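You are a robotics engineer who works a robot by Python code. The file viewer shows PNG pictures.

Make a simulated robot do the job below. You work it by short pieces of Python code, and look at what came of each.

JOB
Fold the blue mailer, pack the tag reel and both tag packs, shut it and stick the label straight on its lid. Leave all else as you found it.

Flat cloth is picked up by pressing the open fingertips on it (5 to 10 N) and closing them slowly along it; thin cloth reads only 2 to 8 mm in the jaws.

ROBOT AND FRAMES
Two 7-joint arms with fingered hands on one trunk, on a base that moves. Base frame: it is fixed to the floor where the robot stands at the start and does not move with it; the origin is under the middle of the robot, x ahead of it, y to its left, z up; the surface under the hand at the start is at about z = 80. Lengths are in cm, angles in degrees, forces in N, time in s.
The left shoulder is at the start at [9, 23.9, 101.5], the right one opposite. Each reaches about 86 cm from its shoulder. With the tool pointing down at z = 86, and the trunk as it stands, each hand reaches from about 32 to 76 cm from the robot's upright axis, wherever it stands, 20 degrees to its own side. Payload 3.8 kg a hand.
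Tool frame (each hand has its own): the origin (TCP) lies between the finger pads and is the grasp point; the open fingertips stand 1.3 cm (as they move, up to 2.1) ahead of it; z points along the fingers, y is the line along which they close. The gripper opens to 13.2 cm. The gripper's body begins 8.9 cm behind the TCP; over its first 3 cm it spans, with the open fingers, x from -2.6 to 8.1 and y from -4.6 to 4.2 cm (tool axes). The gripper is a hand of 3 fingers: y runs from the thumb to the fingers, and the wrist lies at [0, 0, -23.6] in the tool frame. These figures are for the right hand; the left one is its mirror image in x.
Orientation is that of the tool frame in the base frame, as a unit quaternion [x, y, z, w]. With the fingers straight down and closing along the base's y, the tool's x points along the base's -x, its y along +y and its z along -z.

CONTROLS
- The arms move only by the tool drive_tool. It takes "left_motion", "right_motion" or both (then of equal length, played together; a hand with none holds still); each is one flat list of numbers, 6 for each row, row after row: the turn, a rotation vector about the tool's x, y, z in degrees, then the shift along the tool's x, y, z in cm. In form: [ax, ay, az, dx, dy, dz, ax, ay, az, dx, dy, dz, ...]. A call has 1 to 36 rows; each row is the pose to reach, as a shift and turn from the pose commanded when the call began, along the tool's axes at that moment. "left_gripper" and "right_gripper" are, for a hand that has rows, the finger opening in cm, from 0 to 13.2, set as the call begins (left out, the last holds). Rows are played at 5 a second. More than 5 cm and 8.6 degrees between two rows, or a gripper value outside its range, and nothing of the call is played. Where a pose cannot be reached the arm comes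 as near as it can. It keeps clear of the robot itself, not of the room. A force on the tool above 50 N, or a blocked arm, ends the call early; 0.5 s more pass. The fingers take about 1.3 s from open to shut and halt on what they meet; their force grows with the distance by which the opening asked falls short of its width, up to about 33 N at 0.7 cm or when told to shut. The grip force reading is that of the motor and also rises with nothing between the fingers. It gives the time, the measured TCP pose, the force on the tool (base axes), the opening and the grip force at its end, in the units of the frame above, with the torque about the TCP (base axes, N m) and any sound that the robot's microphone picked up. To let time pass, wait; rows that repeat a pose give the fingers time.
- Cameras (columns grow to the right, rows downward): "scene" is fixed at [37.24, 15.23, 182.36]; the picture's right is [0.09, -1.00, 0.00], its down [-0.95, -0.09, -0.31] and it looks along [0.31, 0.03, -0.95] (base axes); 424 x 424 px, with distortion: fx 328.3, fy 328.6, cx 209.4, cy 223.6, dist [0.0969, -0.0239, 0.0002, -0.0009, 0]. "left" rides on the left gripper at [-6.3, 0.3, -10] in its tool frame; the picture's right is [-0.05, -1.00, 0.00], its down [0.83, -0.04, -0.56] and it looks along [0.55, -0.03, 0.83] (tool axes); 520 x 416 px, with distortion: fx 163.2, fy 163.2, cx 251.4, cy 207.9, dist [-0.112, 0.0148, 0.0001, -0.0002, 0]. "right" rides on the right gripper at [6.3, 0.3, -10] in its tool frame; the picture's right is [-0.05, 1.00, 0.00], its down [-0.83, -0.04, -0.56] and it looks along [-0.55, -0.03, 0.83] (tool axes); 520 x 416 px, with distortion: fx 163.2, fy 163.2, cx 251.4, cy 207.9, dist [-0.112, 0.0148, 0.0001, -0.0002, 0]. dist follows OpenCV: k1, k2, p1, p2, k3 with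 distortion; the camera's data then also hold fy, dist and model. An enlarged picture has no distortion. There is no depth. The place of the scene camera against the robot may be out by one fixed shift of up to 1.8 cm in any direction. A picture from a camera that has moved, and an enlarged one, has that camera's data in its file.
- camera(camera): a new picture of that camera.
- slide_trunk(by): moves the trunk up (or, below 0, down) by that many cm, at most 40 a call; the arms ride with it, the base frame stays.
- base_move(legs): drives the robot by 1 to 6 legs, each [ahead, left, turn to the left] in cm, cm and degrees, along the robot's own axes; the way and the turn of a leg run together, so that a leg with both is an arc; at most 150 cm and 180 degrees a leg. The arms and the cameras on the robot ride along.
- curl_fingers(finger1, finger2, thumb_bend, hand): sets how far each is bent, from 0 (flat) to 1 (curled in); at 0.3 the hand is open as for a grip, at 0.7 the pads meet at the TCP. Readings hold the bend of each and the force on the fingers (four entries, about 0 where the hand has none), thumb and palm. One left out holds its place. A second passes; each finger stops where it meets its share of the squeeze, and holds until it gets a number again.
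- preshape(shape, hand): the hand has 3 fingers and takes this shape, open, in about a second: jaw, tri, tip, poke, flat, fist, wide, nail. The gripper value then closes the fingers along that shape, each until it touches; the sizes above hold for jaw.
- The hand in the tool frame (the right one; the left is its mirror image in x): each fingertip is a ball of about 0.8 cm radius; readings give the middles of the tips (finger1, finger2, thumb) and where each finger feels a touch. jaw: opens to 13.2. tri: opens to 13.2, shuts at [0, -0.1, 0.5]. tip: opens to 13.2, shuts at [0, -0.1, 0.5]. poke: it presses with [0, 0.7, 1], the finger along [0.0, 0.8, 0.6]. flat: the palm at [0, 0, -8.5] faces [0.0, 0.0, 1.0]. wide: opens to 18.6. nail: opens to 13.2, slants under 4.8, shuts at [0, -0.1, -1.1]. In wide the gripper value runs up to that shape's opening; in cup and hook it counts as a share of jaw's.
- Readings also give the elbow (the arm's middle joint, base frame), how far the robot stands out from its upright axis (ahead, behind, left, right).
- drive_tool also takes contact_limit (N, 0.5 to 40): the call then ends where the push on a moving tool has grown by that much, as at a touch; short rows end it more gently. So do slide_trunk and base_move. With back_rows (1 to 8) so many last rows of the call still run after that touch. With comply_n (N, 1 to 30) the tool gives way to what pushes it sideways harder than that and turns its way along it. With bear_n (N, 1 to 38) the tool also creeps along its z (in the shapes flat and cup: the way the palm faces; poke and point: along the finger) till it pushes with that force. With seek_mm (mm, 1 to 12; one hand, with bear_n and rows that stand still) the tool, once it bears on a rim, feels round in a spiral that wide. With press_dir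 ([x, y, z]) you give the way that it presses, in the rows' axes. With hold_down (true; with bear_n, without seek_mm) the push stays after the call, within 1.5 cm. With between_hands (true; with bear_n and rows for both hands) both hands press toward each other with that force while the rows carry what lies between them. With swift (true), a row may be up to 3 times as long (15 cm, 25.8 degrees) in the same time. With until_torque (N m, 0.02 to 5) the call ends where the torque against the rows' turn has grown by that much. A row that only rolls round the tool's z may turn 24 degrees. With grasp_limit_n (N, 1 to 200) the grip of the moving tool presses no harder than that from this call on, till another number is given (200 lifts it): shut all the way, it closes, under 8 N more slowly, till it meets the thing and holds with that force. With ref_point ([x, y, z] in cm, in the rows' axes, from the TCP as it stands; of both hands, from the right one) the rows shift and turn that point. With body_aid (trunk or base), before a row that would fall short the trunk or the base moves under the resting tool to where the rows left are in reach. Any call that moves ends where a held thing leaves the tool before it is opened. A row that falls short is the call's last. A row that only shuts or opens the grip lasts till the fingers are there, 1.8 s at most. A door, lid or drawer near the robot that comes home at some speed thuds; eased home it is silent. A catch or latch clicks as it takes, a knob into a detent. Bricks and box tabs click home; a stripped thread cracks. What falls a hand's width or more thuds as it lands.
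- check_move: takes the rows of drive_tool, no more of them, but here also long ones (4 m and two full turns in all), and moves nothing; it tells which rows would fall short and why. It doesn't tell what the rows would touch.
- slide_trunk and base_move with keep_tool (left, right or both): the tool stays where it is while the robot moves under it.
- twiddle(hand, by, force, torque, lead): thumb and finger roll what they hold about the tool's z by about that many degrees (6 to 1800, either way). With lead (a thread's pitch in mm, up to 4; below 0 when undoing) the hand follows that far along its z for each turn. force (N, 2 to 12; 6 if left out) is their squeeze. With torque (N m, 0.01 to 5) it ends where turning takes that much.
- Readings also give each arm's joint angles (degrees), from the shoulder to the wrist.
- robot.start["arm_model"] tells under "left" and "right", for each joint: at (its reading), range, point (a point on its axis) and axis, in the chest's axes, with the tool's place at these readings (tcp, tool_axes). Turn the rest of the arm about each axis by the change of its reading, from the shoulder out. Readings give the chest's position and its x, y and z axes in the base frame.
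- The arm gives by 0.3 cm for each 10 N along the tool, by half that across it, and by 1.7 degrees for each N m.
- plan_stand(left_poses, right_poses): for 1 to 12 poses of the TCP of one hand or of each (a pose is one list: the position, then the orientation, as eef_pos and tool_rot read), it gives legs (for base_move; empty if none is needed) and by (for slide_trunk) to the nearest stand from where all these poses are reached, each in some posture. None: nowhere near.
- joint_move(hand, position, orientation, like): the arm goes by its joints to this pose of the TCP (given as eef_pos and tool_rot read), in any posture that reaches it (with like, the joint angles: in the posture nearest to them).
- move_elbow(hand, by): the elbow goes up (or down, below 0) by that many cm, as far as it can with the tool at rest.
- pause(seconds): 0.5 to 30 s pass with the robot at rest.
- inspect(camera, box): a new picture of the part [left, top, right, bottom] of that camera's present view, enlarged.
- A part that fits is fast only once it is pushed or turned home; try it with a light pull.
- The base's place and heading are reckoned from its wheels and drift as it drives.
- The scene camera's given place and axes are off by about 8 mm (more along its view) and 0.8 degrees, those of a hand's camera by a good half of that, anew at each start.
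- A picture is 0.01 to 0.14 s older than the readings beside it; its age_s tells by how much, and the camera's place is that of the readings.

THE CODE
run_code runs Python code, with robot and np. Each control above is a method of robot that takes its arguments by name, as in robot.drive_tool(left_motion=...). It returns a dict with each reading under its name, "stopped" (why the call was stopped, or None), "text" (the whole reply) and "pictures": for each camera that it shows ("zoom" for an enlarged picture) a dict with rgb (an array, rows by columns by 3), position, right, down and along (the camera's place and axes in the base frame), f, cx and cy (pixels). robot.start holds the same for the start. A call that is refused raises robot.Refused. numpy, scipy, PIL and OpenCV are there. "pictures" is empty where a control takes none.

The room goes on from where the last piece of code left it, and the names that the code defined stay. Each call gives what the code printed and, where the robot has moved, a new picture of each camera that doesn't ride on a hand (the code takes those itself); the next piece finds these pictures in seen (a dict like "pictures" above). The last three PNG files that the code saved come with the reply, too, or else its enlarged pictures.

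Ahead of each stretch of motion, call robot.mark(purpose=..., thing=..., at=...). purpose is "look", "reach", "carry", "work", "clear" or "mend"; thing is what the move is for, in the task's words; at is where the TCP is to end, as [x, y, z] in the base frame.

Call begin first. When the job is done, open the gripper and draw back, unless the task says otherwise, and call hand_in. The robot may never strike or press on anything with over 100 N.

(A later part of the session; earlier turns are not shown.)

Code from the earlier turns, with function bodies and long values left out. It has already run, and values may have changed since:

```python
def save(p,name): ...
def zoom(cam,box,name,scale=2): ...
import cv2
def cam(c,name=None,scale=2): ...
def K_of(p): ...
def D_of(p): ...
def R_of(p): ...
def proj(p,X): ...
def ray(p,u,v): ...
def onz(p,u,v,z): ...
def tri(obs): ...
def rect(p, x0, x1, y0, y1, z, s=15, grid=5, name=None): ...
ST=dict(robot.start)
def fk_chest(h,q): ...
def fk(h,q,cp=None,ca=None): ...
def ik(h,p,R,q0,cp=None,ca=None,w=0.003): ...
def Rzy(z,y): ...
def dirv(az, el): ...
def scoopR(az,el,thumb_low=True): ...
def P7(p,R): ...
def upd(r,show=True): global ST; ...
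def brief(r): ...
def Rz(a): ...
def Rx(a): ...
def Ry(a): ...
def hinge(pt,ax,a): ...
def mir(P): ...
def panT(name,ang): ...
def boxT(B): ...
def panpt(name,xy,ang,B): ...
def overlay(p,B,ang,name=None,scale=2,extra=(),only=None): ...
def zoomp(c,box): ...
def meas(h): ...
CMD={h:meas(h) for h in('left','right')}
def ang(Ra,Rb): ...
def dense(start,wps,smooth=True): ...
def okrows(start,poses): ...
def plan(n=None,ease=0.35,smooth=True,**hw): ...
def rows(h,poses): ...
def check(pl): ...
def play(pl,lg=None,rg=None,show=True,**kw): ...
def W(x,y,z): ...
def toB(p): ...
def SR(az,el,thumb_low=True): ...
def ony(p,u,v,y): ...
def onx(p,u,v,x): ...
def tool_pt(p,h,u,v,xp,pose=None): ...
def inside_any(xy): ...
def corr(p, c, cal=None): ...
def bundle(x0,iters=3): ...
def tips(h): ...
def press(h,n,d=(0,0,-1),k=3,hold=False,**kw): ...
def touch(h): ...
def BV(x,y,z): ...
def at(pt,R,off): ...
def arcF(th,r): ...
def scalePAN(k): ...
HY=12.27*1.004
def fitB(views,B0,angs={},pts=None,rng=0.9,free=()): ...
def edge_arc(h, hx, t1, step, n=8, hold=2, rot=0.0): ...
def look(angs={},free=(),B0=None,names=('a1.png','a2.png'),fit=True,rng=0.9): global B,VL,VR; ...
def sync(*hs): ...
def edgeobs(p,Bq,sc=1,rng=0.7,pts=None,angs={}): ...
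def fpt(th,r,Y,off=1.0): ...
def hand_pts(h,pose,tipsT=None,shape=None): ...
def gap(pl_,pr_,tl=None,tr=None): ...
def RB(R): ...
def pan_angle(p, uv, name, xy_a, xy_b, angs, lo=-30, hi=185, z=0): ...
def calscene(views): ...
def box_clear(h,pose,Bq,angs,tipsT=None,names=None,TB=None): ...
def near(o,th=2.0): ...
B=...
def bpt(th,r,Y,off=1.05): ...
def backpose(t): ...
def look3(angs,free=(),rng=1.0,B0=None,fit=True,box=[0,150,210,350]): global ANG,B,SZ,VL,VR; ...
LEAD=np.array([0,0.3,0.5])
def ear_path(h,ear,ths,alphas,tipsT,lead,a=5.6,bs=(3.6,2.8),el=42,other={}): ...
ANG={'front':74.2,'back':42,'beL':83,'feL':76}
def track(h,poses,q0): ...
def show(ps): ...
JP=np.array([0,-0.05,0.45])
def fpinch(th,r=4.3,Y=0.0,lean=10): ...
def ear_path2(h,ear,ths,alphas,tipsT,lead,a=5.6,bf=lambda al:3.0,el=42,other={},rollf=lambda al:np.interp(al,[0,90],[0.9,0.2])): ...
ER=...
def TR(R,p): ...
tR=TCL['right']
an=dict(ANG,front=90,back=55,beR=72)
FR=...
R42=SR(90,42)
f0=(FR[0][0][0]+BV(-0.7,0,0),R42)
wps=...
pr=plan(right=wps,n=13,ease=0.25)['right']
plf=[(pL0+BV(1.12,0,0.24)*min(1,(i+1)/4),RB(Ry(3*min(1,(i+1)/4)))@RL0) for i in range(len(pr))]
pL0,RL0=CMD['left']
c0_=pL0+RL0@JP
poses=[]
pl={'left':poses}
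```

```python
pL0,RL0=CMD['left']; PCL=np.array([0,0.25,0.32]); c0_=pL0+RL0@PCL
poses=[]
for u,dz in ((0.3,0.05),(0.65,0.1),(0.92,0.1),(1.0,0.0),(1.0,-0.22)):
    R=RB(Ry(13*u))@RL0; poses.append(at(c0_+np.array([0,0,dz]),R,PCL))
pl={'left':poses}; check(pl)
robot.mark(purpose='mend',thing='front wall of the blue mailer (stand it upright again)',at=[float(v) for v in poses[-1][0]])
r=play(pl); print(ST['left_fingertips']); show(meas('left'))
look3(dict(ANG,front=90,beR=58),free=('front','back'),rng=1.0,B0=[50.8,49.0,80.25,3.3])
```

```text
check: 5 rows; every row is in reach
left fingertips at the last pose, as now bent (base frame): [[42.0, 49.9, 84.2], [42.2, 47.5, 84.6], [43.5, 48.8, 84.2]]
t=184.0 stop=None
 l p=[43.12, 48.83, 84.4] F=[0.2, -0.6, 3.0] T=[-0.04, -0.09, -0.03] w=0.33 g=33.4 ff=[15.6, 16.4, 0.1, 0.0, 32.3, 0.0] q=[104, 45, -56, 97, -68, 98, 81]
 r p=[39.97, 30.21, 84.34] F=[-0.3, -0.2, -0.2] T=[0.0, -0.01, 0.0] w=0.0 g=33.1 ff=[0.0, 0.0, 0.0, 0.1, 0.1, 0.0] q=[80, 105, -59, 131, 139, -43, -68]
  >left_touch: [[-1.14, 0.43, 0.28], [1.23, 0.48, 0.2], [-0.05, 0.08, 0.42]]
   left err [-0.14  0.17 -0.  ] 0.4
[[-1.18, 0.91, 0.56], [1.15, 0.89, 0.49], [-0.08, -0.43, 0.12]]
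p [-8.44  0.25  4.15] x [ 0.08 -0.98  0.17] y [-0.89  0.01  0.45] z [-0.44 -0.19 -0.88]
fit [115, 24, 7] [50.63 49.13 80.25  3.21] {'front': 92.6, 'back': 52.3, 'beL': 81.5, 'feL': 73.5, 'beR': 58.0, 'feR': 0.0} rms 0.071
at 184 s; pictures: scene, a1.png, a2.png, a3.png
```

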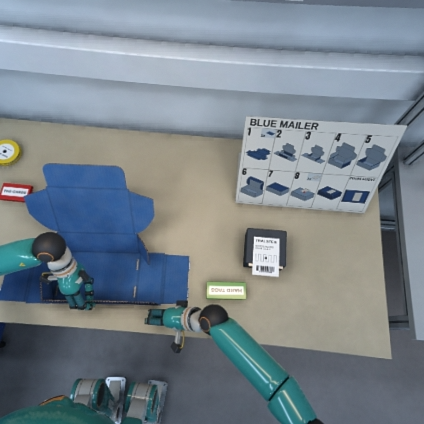

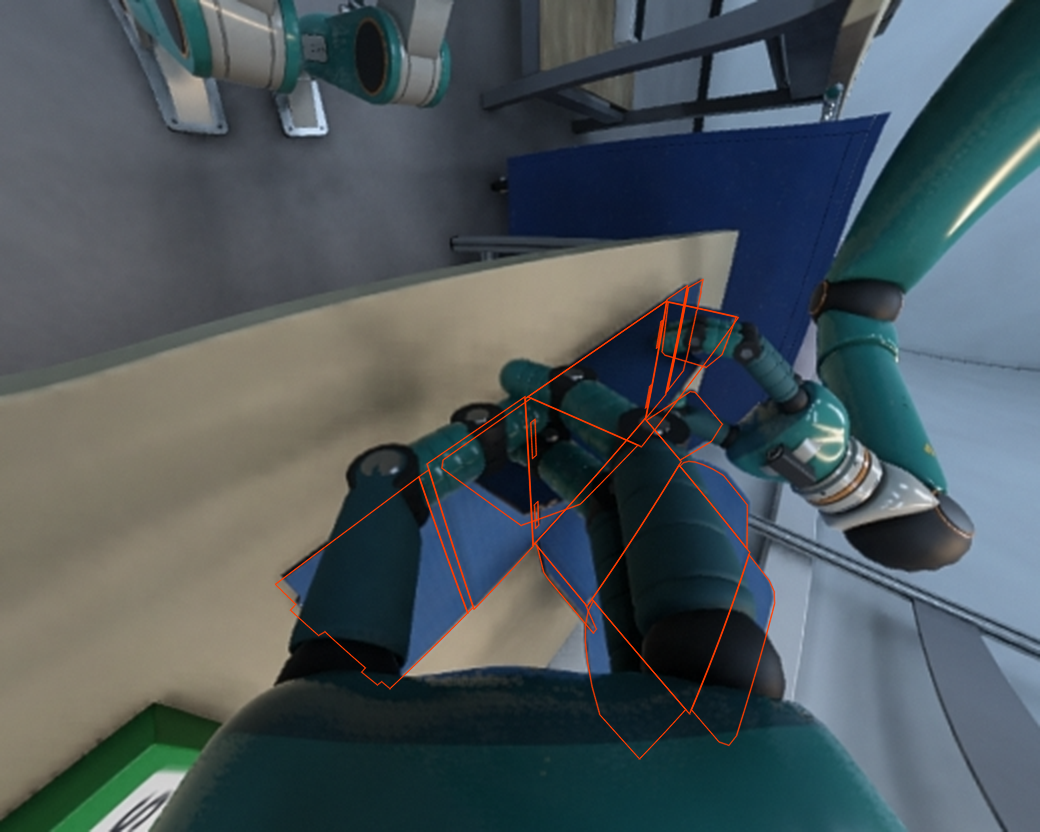

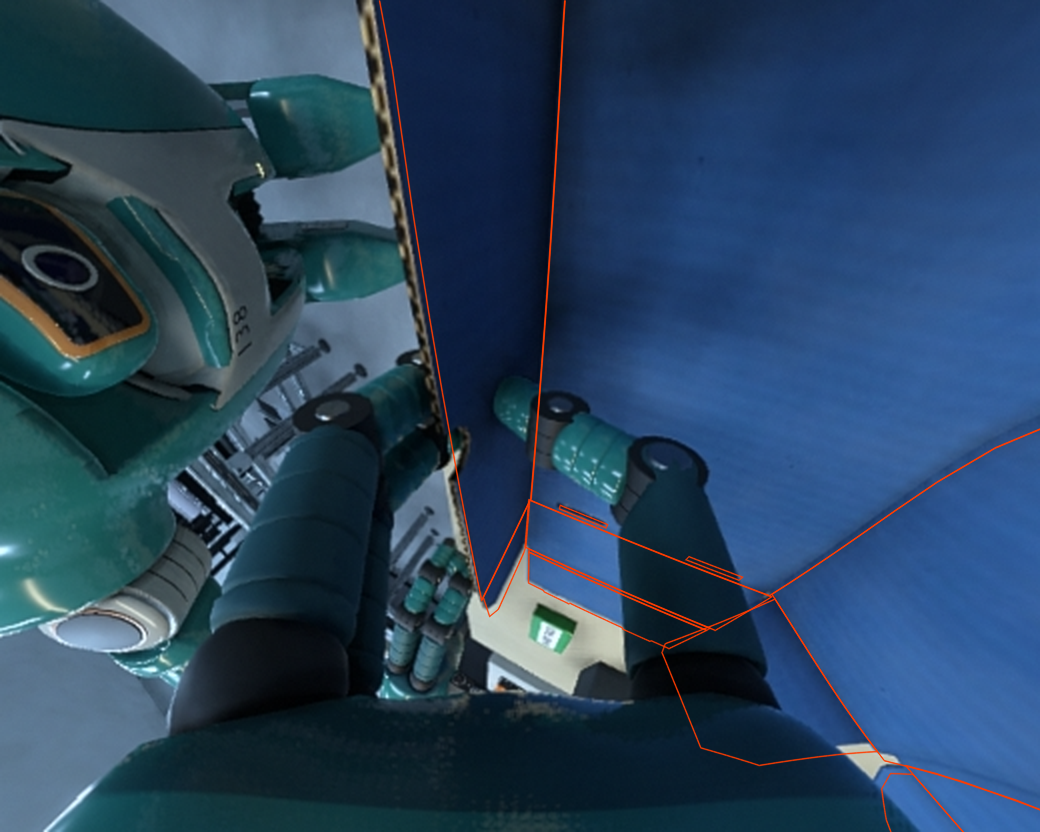

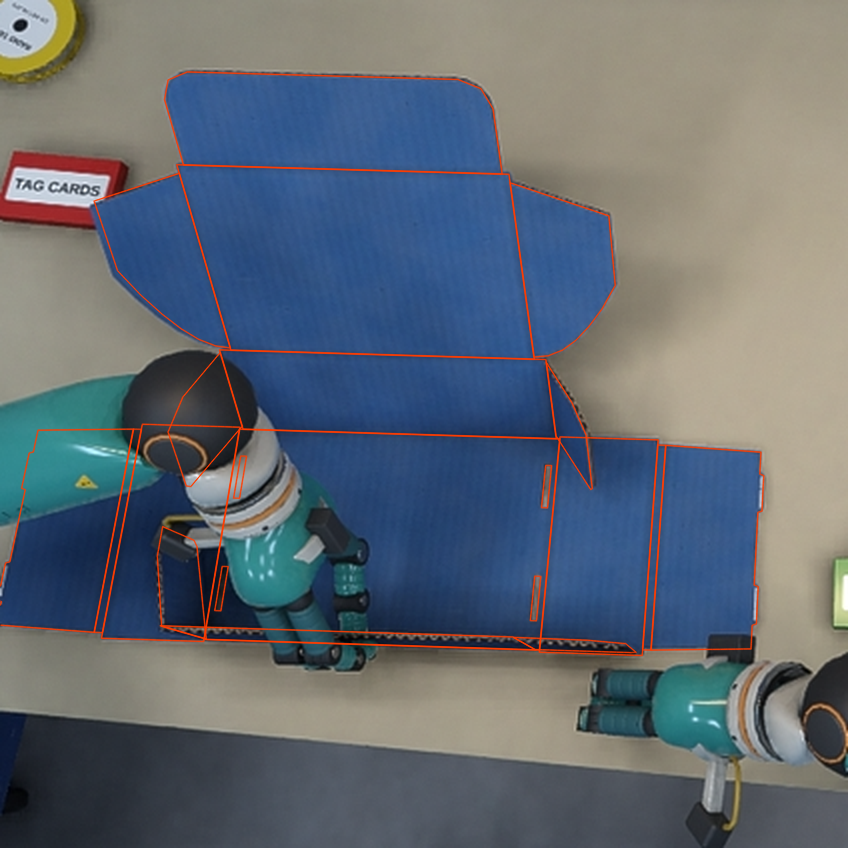

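```python
_hp=hand_pts
def hand_pts(h,pose,tipsT=None,shape=None):
    C,rr=_hp(h,pose,tipsT); sx=1 if h=='right' else -1
    return np.r_[C,[pose[0]+pose[1]@np.array([-sx*3.5,0,-14.0])]],np.r_[rr,1.4]
an=dict(ANG,front=90.5)
FR=ear_path2('right','feR',([0,139],[90.5,90.5]),[0,12,25,40,55,70,85,100,112,122,130,136],tR,LEAD,other=an,bf=lambda al:np.interp(al,[30,90],[3.8,3.3]))
pr=plan(right=[e[0] for e in FR],n=16,ease=0.3)['right']
pL0,RL0=CMD['left']; c0_=pL0+RL0@PCL
plf=[at(c0_+np.array([0,0,-0.28*min(1,(i+1)/2)]),RB(Ry(-1.5*min(1,(i+1)/2)))@RL0,PCL) for i in range(len(pr))]
for ps in pr[::3]+[pr[-1]]: print(toB(ps[0]),near(box_clear('right',ps,B,dict(an,feR=139),tR),1.5),gap(plf[-1],ps,None,tR))
pl={'left':plf,'right':pr}; check(pl)
robot.mark(purpose='work',thing='right front ear of the blue mailer',at=[float(v) for v in pr[-1][0]])
r=play(pl)
look3(dict(an,feR=134),free=('front','back','feR'),rng=1.0)
```

```text
[-10.97 -18.2    3.93] {} (14.3, 12, 12)
[ -8.34 -18.71   3.92] {} (14.8, 12, 0)
[ -5.19 -18.06   3.74] {} (14.2, 12, 0)
[ -2.83 -15.7    3.47] {} (12.4, 12, 0)
[ -1.93 -12.71   3.36] {} (10.0, 12, 0)
[ -2.26 -10.24   3.36] {'feR': (0.3, 4)} (7.6, 12, 0)
[ -2.26 -10.24   3.36] {'feR': (0.3, 4)} (7.6, 12, 0)
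check: 16 rows; every row is in reach
left fingertips at the last pose, as now bent (base frame): [[42.0, 49.9, 83.9], [42.2, 47.5, 84.3], [43.5, 48.8, 83.9]]
right fingertips at the last pose, as now bent (base frame): [[47.6, 39.3, 83.7], [50.0, 38.6, 83.2], [48.8, 39.0, 84.3]]
t=191.1 stop=None
 l p=[43.15, 48.82, 84.38] F=[-0.8, 0.4, 7.8] T=[-0.02, 0.03, 0.0] w=0.33 g=33.0 ff=[16.0, 17.0, 0.1, 0.0, 32.2, 0.0] q=[105, 45, -56, 98, -69, 98, 81]
 r p=[48.77, 38.83, 83.67] F=[0.5, -0.5, -1.1] T=[0.04, 0.02, 0.01] w=0.0 g=32.9 ff=[0.7, 0.0, 0.0, 0.0, 0.0, 0.0] q=[96, 80, -67, 114, 126, -48, -52]
  >left_touch: [[-1.09, 0.34, 0.25], [1.24, 0.53, 0.27], [0.0, 0.06, 0.25]]
  >right_touch: [[1.7, 2.51, -0.44], -, -]
   left err [-0.1   0.16  0.25] 0.2
   right err [-0.18  0.04  0.06] 0.3
fit [107, 12, 4] [50.67 49.09 80.25  3.3 ] {'front': 93.3, 'back': 52.5, 'beL': 81.5, 'feL': 73.5, 'beR': 58.0, 'feR': 146.6} rms 0.05
at 192 s; pictures: scene, a1.png, a2.png, a3.png
```

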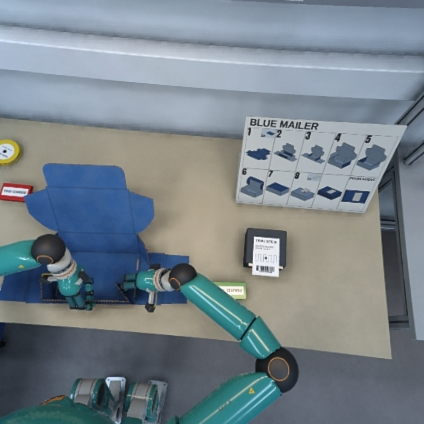

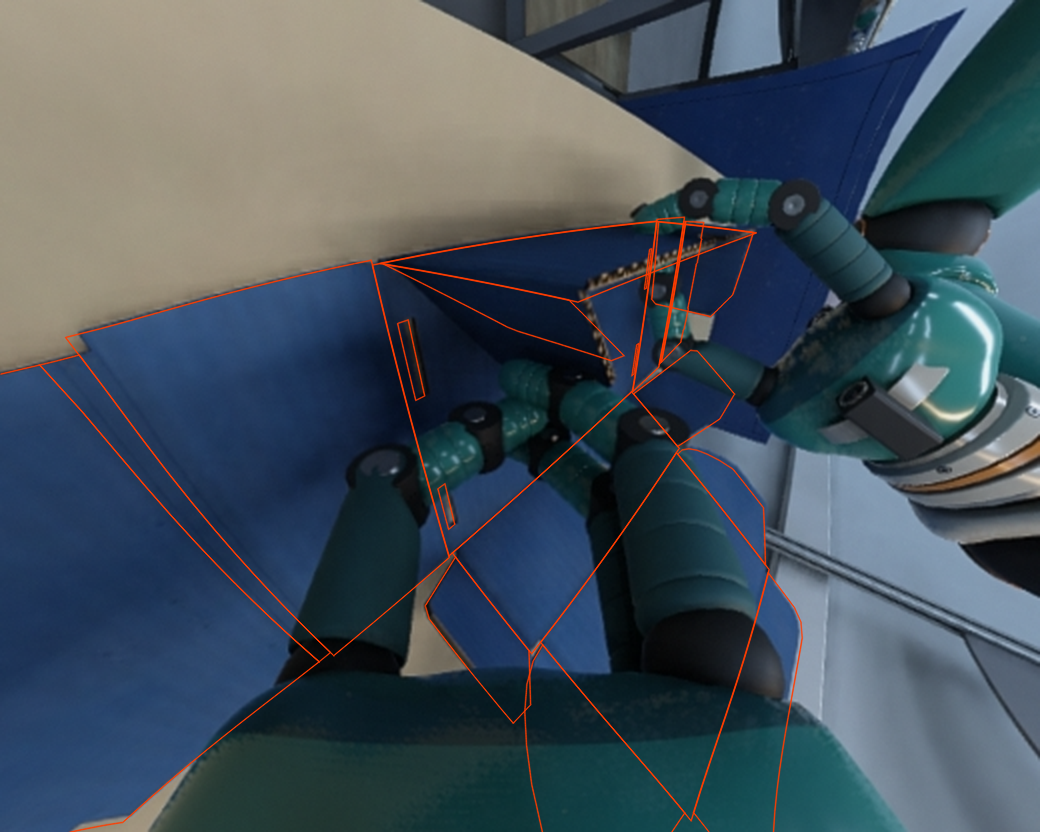

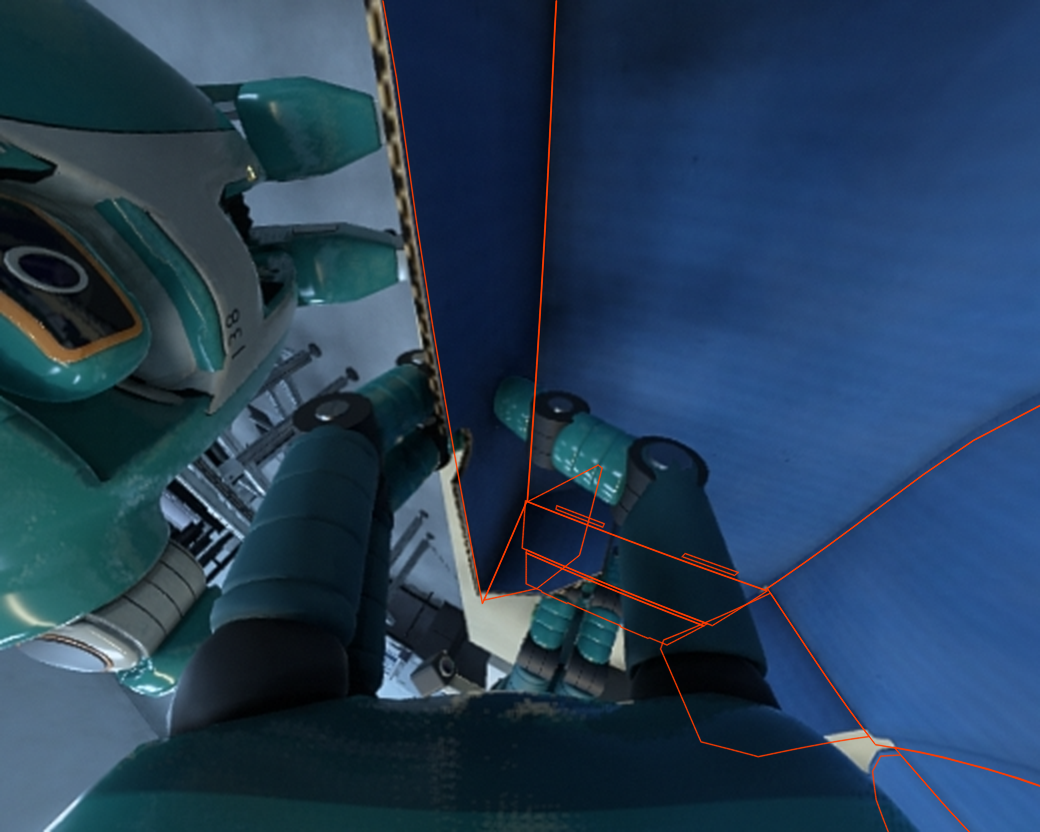

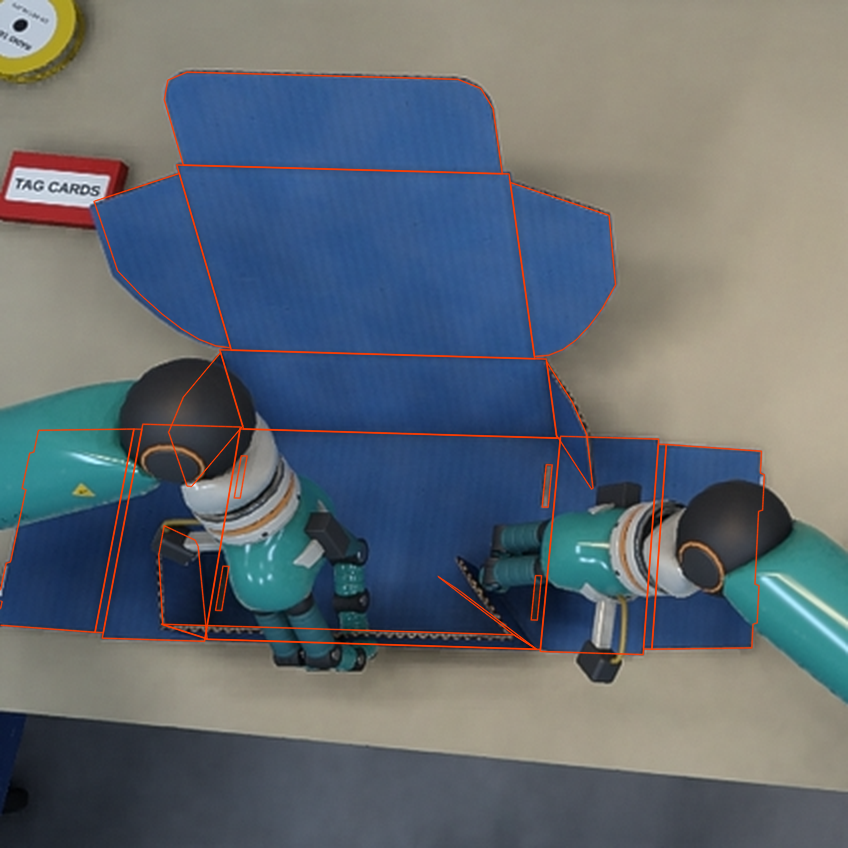

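```python
ZG=corr(zoom('scene',[190,255,260,325],'g1.png'),'scene'); print(ZG['rgb'].shape)
GL=corr(zoom('left',[270,320,350,384],'g2.png'),'left')
```

```text
(424, 424, 3)
at 194 s; pictures: g1.png, g2.png
```

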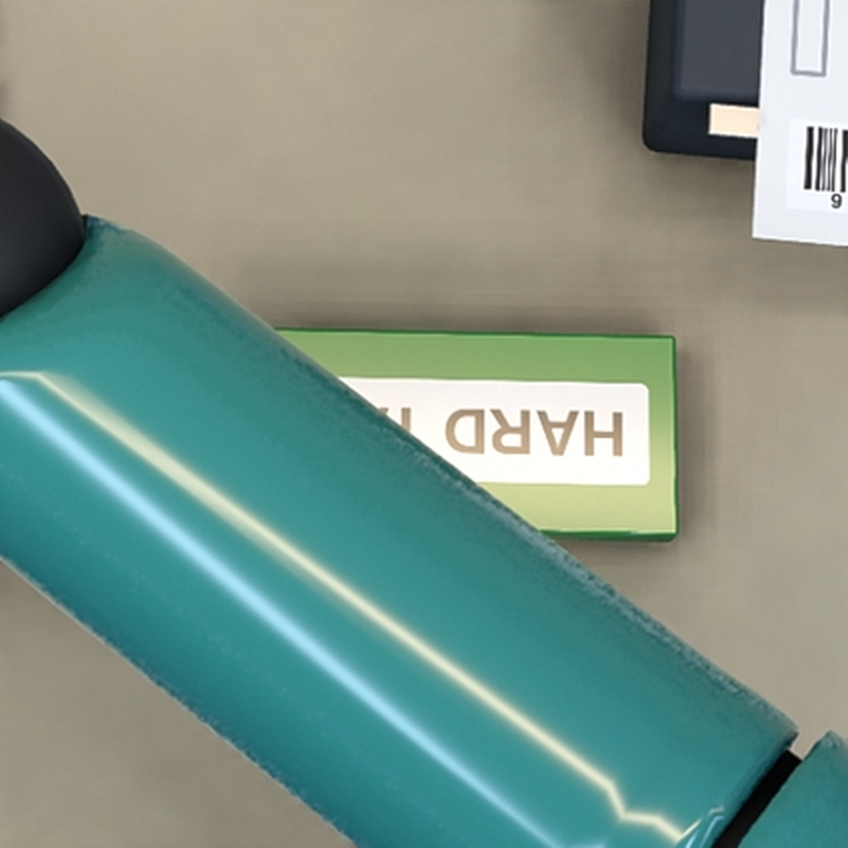

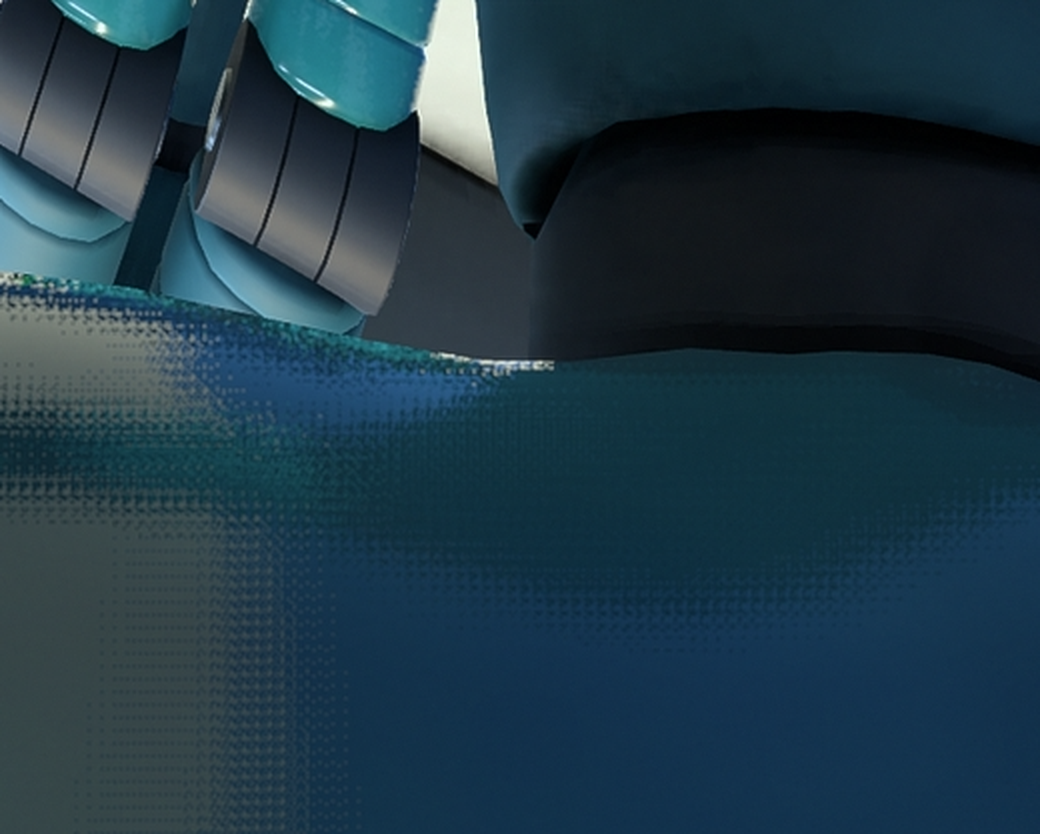

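```python
GP=np.array([onz(ZG,u/2,v/2,82.6) for u,v in((676,337),(678,533),(204,527),(208,328))]); print(GP); print([toB(p) for p in GP])
def green_clear(h,pose,t=None):
    C,rr=hand_pts(h,pose,t); P=GP[:,:2].astype('f4')
    d2=np.array([max(0,-cv2.pointPolygonTest(P,(float(a),float(b)),True)) for a,b,_ in C]); D=np.hypot(d2,np.maximum(0,C[:,2]-83.0))-rr
    return round(float(D.min()),1),int(D.argmin())
def jawt(w,h='right'):
    s=1 if h=='right' else -1
    return [[1.2*s,w/2+.85,.5],[-1.2*s,w/2+.85,.5],[0,-w/2-.9,.4]]
t25=jawt(2.6); TH25=np.array(t25[2])
for az in (55,65,75):
  for el in (38,44):
    R=SR(az,el)
    d=BV(np.cos(np.radians(az)),np.sin(np.radians(az)),0)
    tip=W(-4.6,-25.7,0.85)
    for back in (0,2,4):
        ps=at(tip-d*back,R,TH25); o=box_clear('right',ps,B,ANG,t25,['inR'])
        print(az,el,back,toB(tip-d*back),green_clear('right',ps,t25),o['table'],np.linalg.norm(ps[0]-R[:,2]*23.6-np.array([11,23.3,101.5])).round(1))
```

```text
[[52.37  3.61 82.6 ]
 [47.58  3.3  82.6 ]
 [46.7  14.97 82.6 ]
 [51.57 15.3  82.6 ]]
[array([ -0.92, -45.5 ,   2.35]), array([ -5.72, -45.53,   2.35]), array([ -5.92, -33.83,   2.35]), array([ -1.04, -33.78,   2.35])]
55 38 0 [ -4.6  -25.7    0.85] (2.5, 33) (0.2, 24) 31.5
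55 38 2 [ -5.75 -27.34   0.85] (2.5, 32) (0.2, 24) 31.4
55 38 4 [ -6.89 -28.98   0.85] (2.6, 29) (0.2, 24) 31.5
55 44 0 [ -4.6  -25.7    0.85] (2.7, 33) (0.2, 24) 31.4
55 44 2 [ -5.75 -27.34   0.85] (2.4, 32) (0.2, 24) 31.3
55 44 4 [ -6.89 -28.98   0.85] (2.6, 29) (0.2, 24) 31.3
65 38 0 [ -4.6  -25.7    0.85] (1.4, 33) (0.2, 24) 34.5
65 38 2 [ -5.45 -27.51   0.85] (1.1, 32) (0.2, 24) 34.8
65 38 4 [ -6.29 -29.33   0.85] (1.3, 29) (0.2, 24) 35.2
65 44 0 [ -4.6  -25.7    0.85] (1.7, 33) (0.2, 24) 34.2
65 44 2 [ -5.45 -27.51   0.85] (1.1, 32) (0.2, 24) 34.4
65 44 4 [ -6.29 -29.33   0.85] (1.3, 30) (0.2, 24) 34.7
75 38 0 [ -4.6  -25.7    0.85] (0.6, 33) (0.2, 24) 37.5
75 38 2 [ -5.12 -27.63   0.85] (-0.2, 32) (0.2, 24) 38.1
75 38 4 [ -5.64 -29.56   0.85] (-0.1, 30) (0.2, 24) 38.8
75 44 0 [ -4.6  -25.7    0.85] (1.0, 33) (0.2, 24) 36.9
75 44 2 [ -5.12 -27.63   0.85] (-0.2, 32) (0.2, 24) 37.4
75 44 4 [ -5.64 -29.56   0.85] (-0.1, 30) (0.2, 24) 38.0
at 194 s; pictures: none, as the robot has not moved
```

```python
t45=jawt(4.5); TH45=np.array(t45[2]); RS=SR(60,42); dS=BV(np.cos(np.radians(60)),np.sin(np.radians(60)),0)
tipS=W(-4.7,-25.8,0.98); preS=at(tipS-dS*7.2+[0,0,0.3],RS,TH45); inS=at(tipS,RS,TH45)
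show(preS); show(inS)
pr=plan(right=[(W(-1.6,-14.8,4.6),SR(90,42)),(W(-2.6,-21.5,6.3),SR(80,42)),(W(-5.5,-27.5,6.0),SR(67,42)),preS],n=11,ease=0.3)['right']
HOLD=CMD['left']; pL0,RL0=HOLD; c0_=pL0+RL0@PCL
def lifted(u): return at(c0_+np.array([0,0,2.65*u]),RB(Rx(-3*u))@RL0,PCL)
pr=pr+[pr[-1]]*3
plf=[lifted(np.interp(i,[8,10,12,13],[0,0.35,0.9,1])) for i in range(len(pr))]
for i,ps in enumerate(pr[:11]):
    w=min(4.5,max(0,(i+1)*0.2-0.2)*10); print(toB(ps[0]),near(box_clear('right',ps,B,dict(ANG,feR=139 if i<1 else 90 if i<3 else 75),jawt(w)),1.5),green_clear('right',ps,jawt(w)))
pl={'left':plf,'right':pr}; check(pl)
```

```text
p [ -7.39 -30.47   3.89] x [-0.89  0.45 -0.  ] y [0.3  0.6  0.74] z [ 0.33  0.66 -0.67]
p [ -3.79 -24.23   3.59] x [-0.89  0.45 -0.  ] y [0.3  0.6  0.74] z [ 0.33  0.66 -0.67]
[ -1.91 -11.76   3.79] {'feR': (1.3, 4)} (11.0, 37)
[ -1.62 -13.62   4.29] {'feR': (-1.0, 1)} (9.9, 37)
[ -1.67 -15.69   4.85] {'feR': (0.2, 0)} (9.0, 36)
[ -1.94 -17.97   5.59] {'feR': (1.2, 0)} (7.5, 33)
[ -2.35 -20.29   6.19] {} (5.6, 32)
[ -2.87 -22.46   6.29] {} (3.8, 32)
[ -3.74 -24.44   6.23] {} (2.2, 32)
[ -4.77 -26.25   6.12] {} (1.5, 32)
[ -5.72 -27.88   5.92] {} (1.9, 29)
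[ -6.6  -29.3    5.01] {} (1.8, 28)
[ -7.39 -30.47   3.89] {'table': (0.6, 24)} (2.1, 25)
check: 14 rows; every row is in reach
left fingertips at the last pose, as now bent (base frame): [[42.1, 49.9, 86.5], [42.3, 47.6, 87.1], [43.5, 48.8, 86.6]]
right fingertips at the last pose, as now bent (base frame): [[44.2, 19.3, 84.2], [46.0, 17.6, 83.9], [45.1, 18.4, 84.9]]
at 196 s; pictures: scene
```

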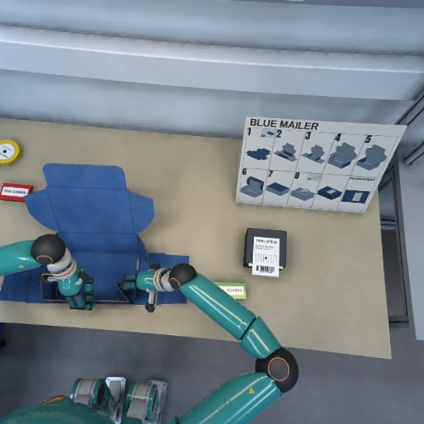

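```python
robot.mark(purpose='reach',thing='right side flap of the blue mailer',at=[float(v) for v in inS[0]])
r=play(pl,rg=4.5)
print(ST['right_fingertips'],ST['left_fingertips'])
VR=corr(cam('right','r.png'),'right'); SZ=corr(zoom('scene',[0,150,210,350],'s.png'),'scene')
```

```text
t=199.8 stop=None
 l p=[43.13, 48.75, 86.88] F=[-0.3, -0.5, 0.5] T=[0.12, -0.06, -0.04] w=0.24 g=32.9 ff=[15.5, 16.2, 0.0, 0.0, 31.4, 0.1] q=[105, 47, -54, 99, -66, 98, 81]
 r p=[44.96, 18.21, 84.41] F=[0.0, -0.3, -0.3] T=[0.02, -0.01, 0.01] w=4.43 g=0.0 ff=[0.0, 0.0, 0.0, 0.1, 0.0, 0.0] q=[83, 122, -74, 126, 155, -33, -78]
  >left_touch: [[-1.2, 0.48, 0.32], [1.19, 0.35, 0.41], [0.02, -0.04, 0.4]]
   left err [-0.12  0.08  0.1 ] 0.3
   right err [-0.08 -0.03  0.27] 0.3
[[1.2, 3.06, 0.46], [-1.22, 2.94, 0.49], [0.0, -3.04, 0.4]] [[-1.17, 0.85, 0.48], [1.19, 0.8, 0.35], [-0.02, -0.58, 0.22]]
at 200 s; pictures: scene, r.png, s.png
```

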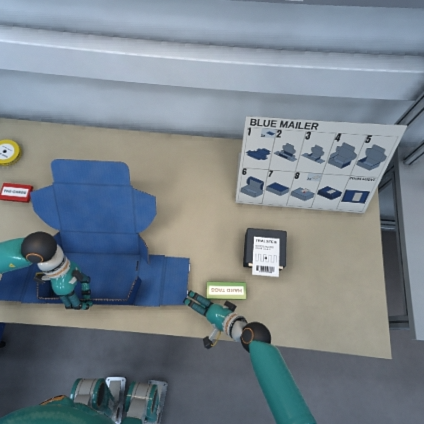

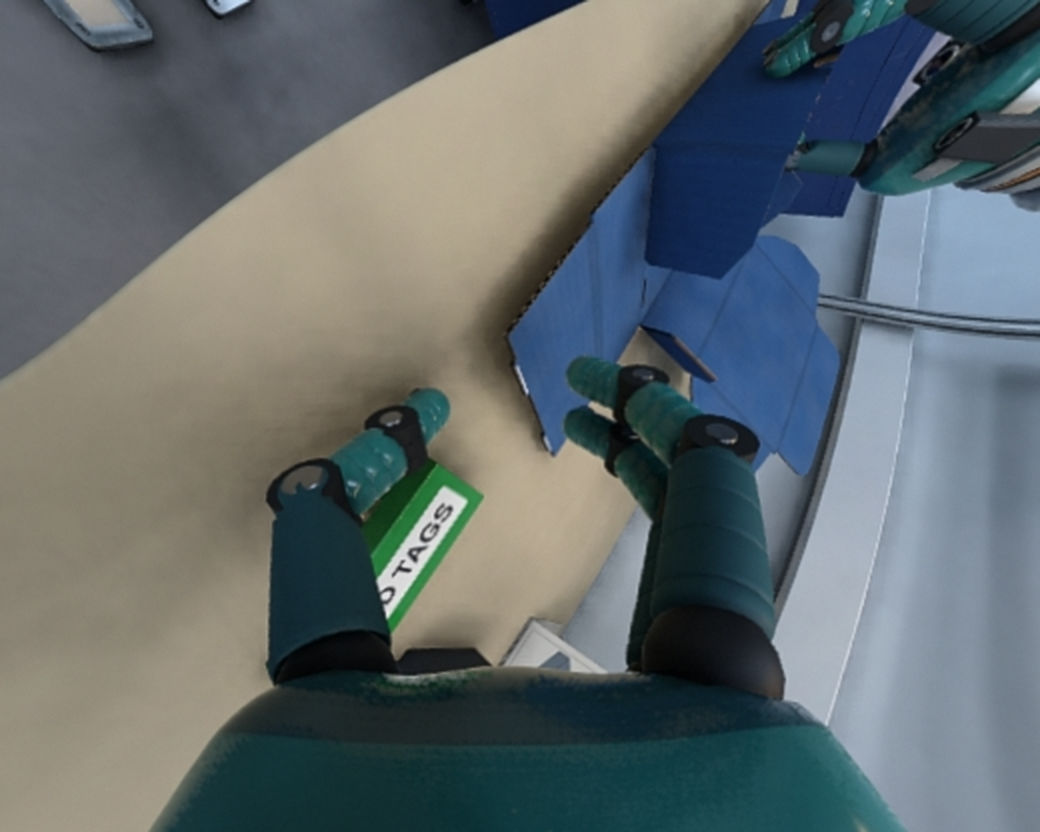

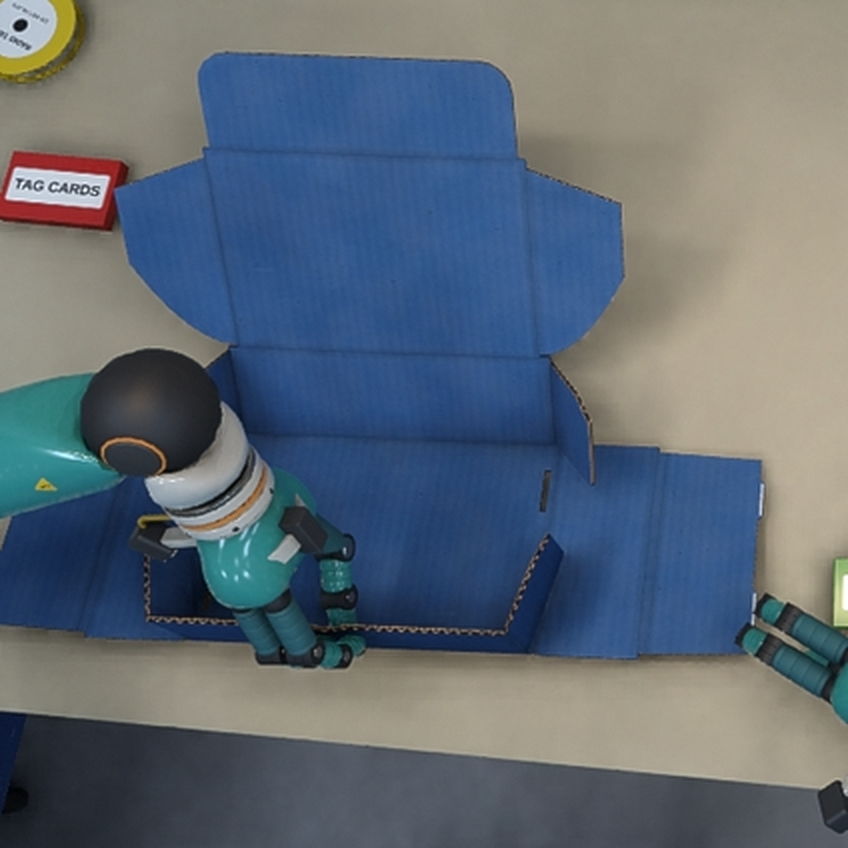

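```python
for a,b in(((509,336),(755,655)),((553,454),(761,461)),((593,214),(637,658))):
    X,e=tri([(VR,a[0]/2,a[1]/2),(SZ,b[0]/2,b[1]/2)]); print(toB(X),np.round(e,2))
print(tips('right'))
```

```text
[ -8.21 -28.06   2.88] [0.26 0.26]
[  6.44 -27.69   0.03] [0.15 0.15]
[ -8.52 -19.86   2.51] [0.02 0.02]
[[ -7.32 -27.82   6.12]
 [ -5.25 -29.07   6.  ]
 [ -8.35 -32.01   1.64]]
at 200 s; pictures: none, as the robot has not moved
```

```python
tipS=W(-5.0,-25.8,0.95); inS=at(tipS,RS,TH45)
def Pfl(phi,X,s=13.45,sg=-1):
    f=np.radians(phi); return W(X,sg*(HY+s*np.cos(f)+1.05*np.sin(f)),s*np.sin(f)-1.05*np.cos(f))
pr=[at(tipS-dS*d+[0,0,dz],RS,TH45) for d,dz in((6.2,0.05),(4.6,-0.1),(2.9,-0.1),(1.3,-0.1),(0.2,-0.05))]
pr+=[at(Pfl(f,X),SR(az,42),TH45) for f,X,az in((10,-4.7,61),(12,-4.3,63),(14,-4.0,65),(17,-3.8,68),(20,-3.7,71))]
plf=[lifted(u) for u in(1,1,1,1,1,0.85,0.5,0.2,0.03,0)]
pl={'left':plf,'right':pr}; print(okrows(CMD['right'],pr)); check(pl)
robot.mark(purpose='work',thing='right side flap of the blue mailer',at=[float(v) for v in pr[-1][0]])
r=play(pl)
look3(dict(ANG,front=92,back=45,feR=76,beR=58,outR=13,rollR=6,inR=6),free=('back','outR','inR','feR'),rng=1.2)
```

```text
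True
check: 10 rows; every row is in reach
left fingertips at the last pose, as now bent (base frame): [[42.1, 49.9, 83.9], [42.3, 47.6, 84.4], [43.5, 48.8, 83.8]]
right fingertips at the last pose, as now bent (base frame): [[48.3, 27.9, 88.5], [50.6, 27.2, 88.5], [48.3, 23.5, 84.0]]
t=202.2 stop=None
 l p=[43.1, 48.7, 84.5] F=[-1.1, 0.8, 9.4] T=[-0.03, -0.09, 0.01] w=0.29 g=32.9 ff=[18.3, 19.3, 0.0, 0.0, 37.2, 0.0] q=[105, 46, -56, 99, -69, 98, 81]
 r p=[48.76, 25.28, 86.65] F=[-0.5, -1.3, -0.6] T=[0.05, 0.01, 0.0] w=4.53 g=0.0 ff=[0.0, 0.1, 0.1, 0.1, 1.0, 0.0] q=[83, 106, -59, 120, 139, -42, -59]
  >left_touch: [[-1.2, 0.47, 0.31], [1.1, 0.52, 0.21], [-0.05, 0.02, 0.4]]
  >right_touch: [-, -, [0.05, -2.55, 0.18]]
   left err [-0.15  0.04  0.37] 0.4
   right err [-0.16 -0.06  0.18] 0.2
fit [113, 21, 14] [50.72 49.25 80.25  4.47] {'front': 92.0, 'back': 51.5, 'beL': 81.5, 'feL': 73.5, 'beR': 58.0, 'feR': 110.9, 'outR': 14.7, 'rollR': 6.0, 'inR': 9.2} rms 0.052
at 202 s; pictures: scene, a1.png, a2.png, a3.png
```

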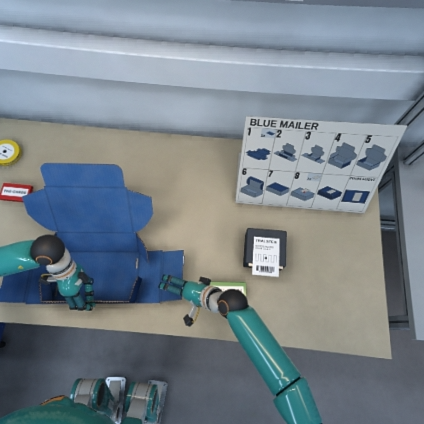

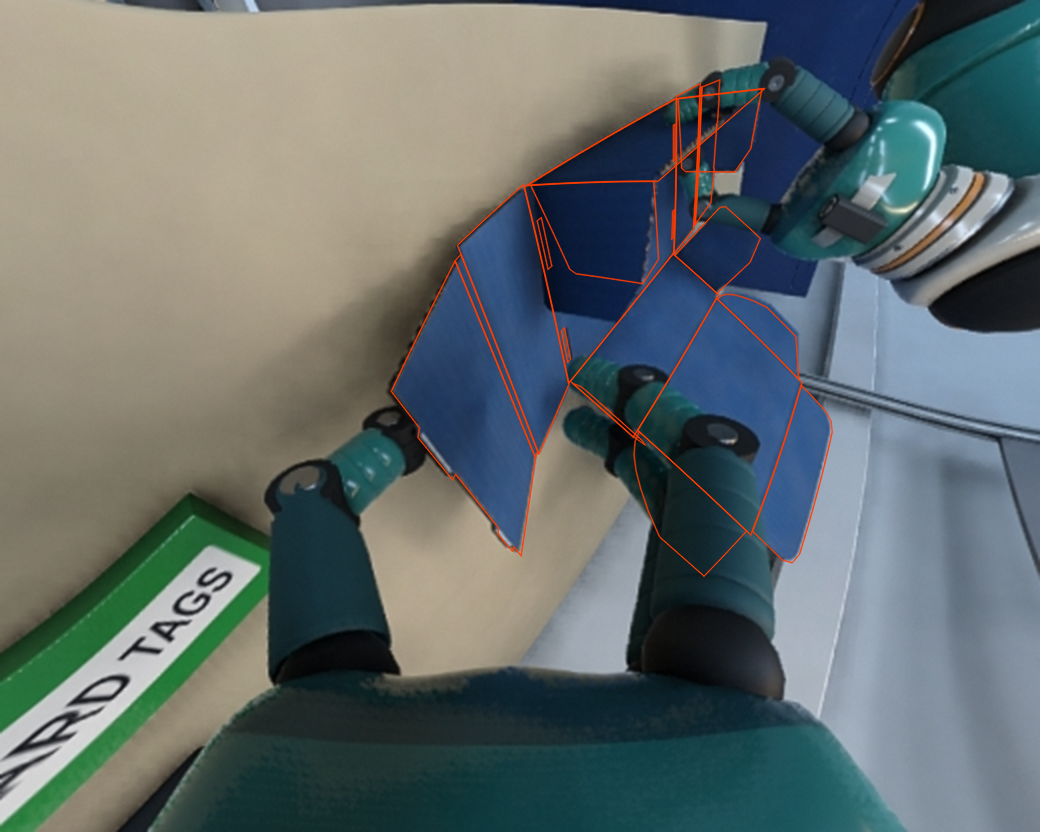

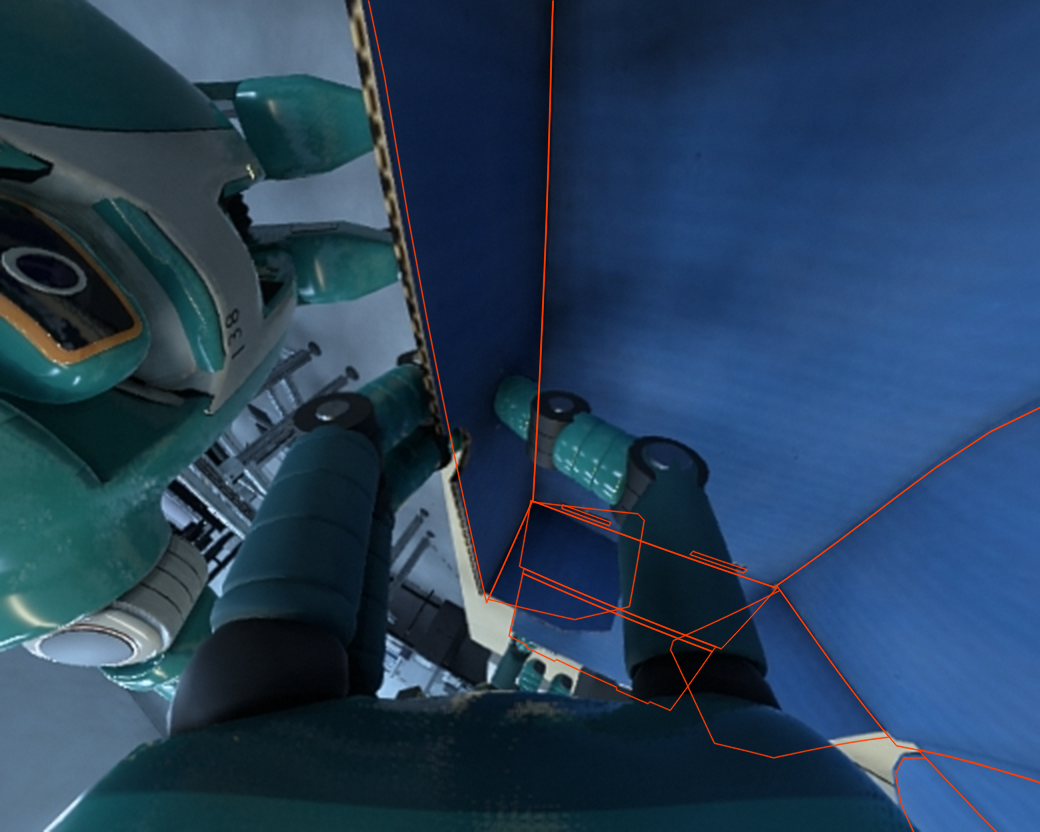

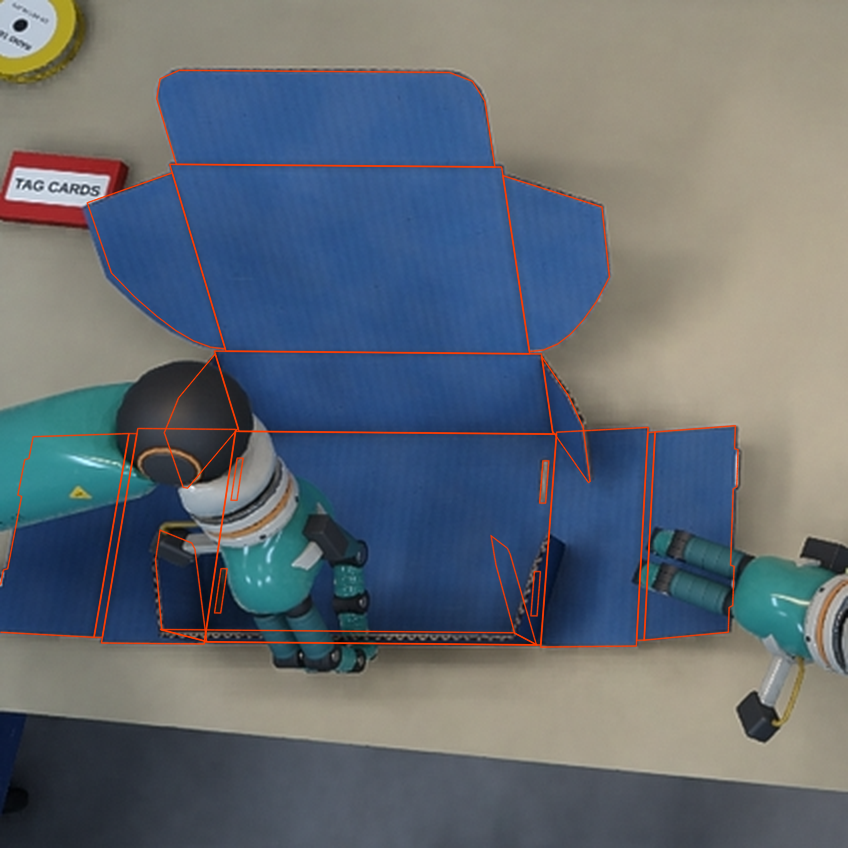

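```python
ANG['feR']=78
print(tips('right'))
def Qfl(beta,X,r=5.5,sg=-1):
    b=np.radians(beta); return W(X,sg*(HY-r*np.sin(b)+1.05*np.cos(b)),7.53+r*np.cos(b)+1.05*np.sin(b))
way=[at(Pfl(f,X,s),SR(az,el),TH25) for f,X,s,az,el in((24,-4.1,13.4,73,42),(35,-4,13.3,78,42),(48,-3.9,13.2,83,42),(62,-3.8,13.1,88,43),(76,-3.7,13.1,90,44),(88,-3.6,13.05,90,45))]
way+=[at(Qfl(b,X),SR(90,el),TH25) for b,X,el in((12,-3.5,46),(26,-3.4,47),(42,-3.3,48),(58,-3.2,50))]
for w in way: print(toB(w[0]+w[1]@TH25),gap(CMD['left'],w,None,t25))
pl=plan(right=way,n=20,ease=0.3); check(pl)
```

```text
[[ -4.12 -21.09   8.36]
 [ -1.87 -21.97   8.25]
 [ -4.46 -25.53   3.73]]
[ -4.1  -24.99   4.49] (19.5, 12, 0)
[ -4.   -23.82   6.77] (18.4, 48, 4)
[ -3.9  -21.93   9.11] (16.1, 48, 0)
[ -3.8  -19.4   11.07] (13.0, 48, 12)
[ -3.7  -16.51  12.46] (9.9, 48, 12)
[ -3.6  -13.82  13.01] (7.1, 48, 12)
[ -3.5  -12.2   13.13] (5.5, 48, 12)
[ -3.4  -10.85  12.93] (4.1, 48, 12)
[-3.3  -9.42 12.32] (2.8, 48, 13)
[-3.2  -8.21 11.34] (1.5, 48, 16)
check: 20 rows; every row is in reach
right fingertips at the last pose, as now bent (base frame): [[46.6, 44.7, 94.9], [49.0, 44.9, 94.9], [48.1, 40.0, 91.0]]
at 202 s; pictures: scene
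```

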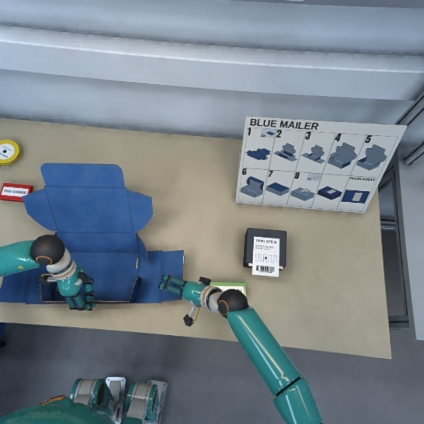

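```python
t20=jawt(2.2); TH20=np.array(t20[2])
way=[at(Pfl(f,X,s),SR(az,el),TH20) for f,X,s,az,el in((24,-4.1,13.4,73,42),(35,-4,13.3,78,42),(48,-3.9,13.2,83,42),(62,-3.8,13.1,88,43),(76,-3.7,13.1,90,43),(88,-3.6,13.05,90,44))]
way+=[at(Qfl(b,X),SR(90,el),TH20) for b,X,el in((15,-3.5,44),)]
pl=plan(right=way,n=14,ease=0.3)
robot.mark(purpose='work',thing='right side wall of the blue mailer',at=[float(v) for v in way[-1][0]])
r=play(pl,rg=2.2)
print(tips('right'))
look3(dict(ANG,front=92,back=50,feR=90,beR=92,outR=89,rollR=8,inR=8),free=('back','outR','inR','front'),rng=1.0)
```

```text
t=204.5 stop=stopped in row 10 (right hand): the held thing left the tool; the commanded pose is now the measured one
 l p=[43.11, 48.82, 84.55] F=[0.1, 0.6, 1.7] T=[0.0, -0.06, 0.02] w=0.29 g=33.2 ff=[17.7, 17.5, 0.0, 0.0, 34.8, 0.1] q=[105, 46, -56, 99, -69, 98, 82]
 r p=[48.49, 30.24, 93.04] F=[-0.2, -1.9, 0.9] T=[-0.03, -0.01, 0.03] w=2.32 g=0.1 ff=[0.1, 0.1, 0.1, 0.0, 0.8, 0.0] q=[93, 94, -52, 112, 138, -64, -57]
  >left_touch: [[-1.17, 0.41, 0.29], [1.08, 0.38, 0.26], [-0.01, -0.04, 0.44]]
  >right_touch: [-, -, [0.02, -1.71, 0.8]]
[[ -4.81 -17.09  13.82]
 [ -2.42 -17.16  13.78]
 [ -3.78 -20.06  10.69]]
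fit [87, 16, 17] [50.79 49.37 80.25  4.63] {'front': 90.7, 'back': 47.9, 'beL': 81.5, 'feL': 73.5, 'beR': 92.0, 'feR': 90.0, 'outR': 123.7, 'rollR': 8.0, 'inR': -10.0} rms 0.088
at 204 s; pictures: scene, a1.png, a2.png, a3.png
```

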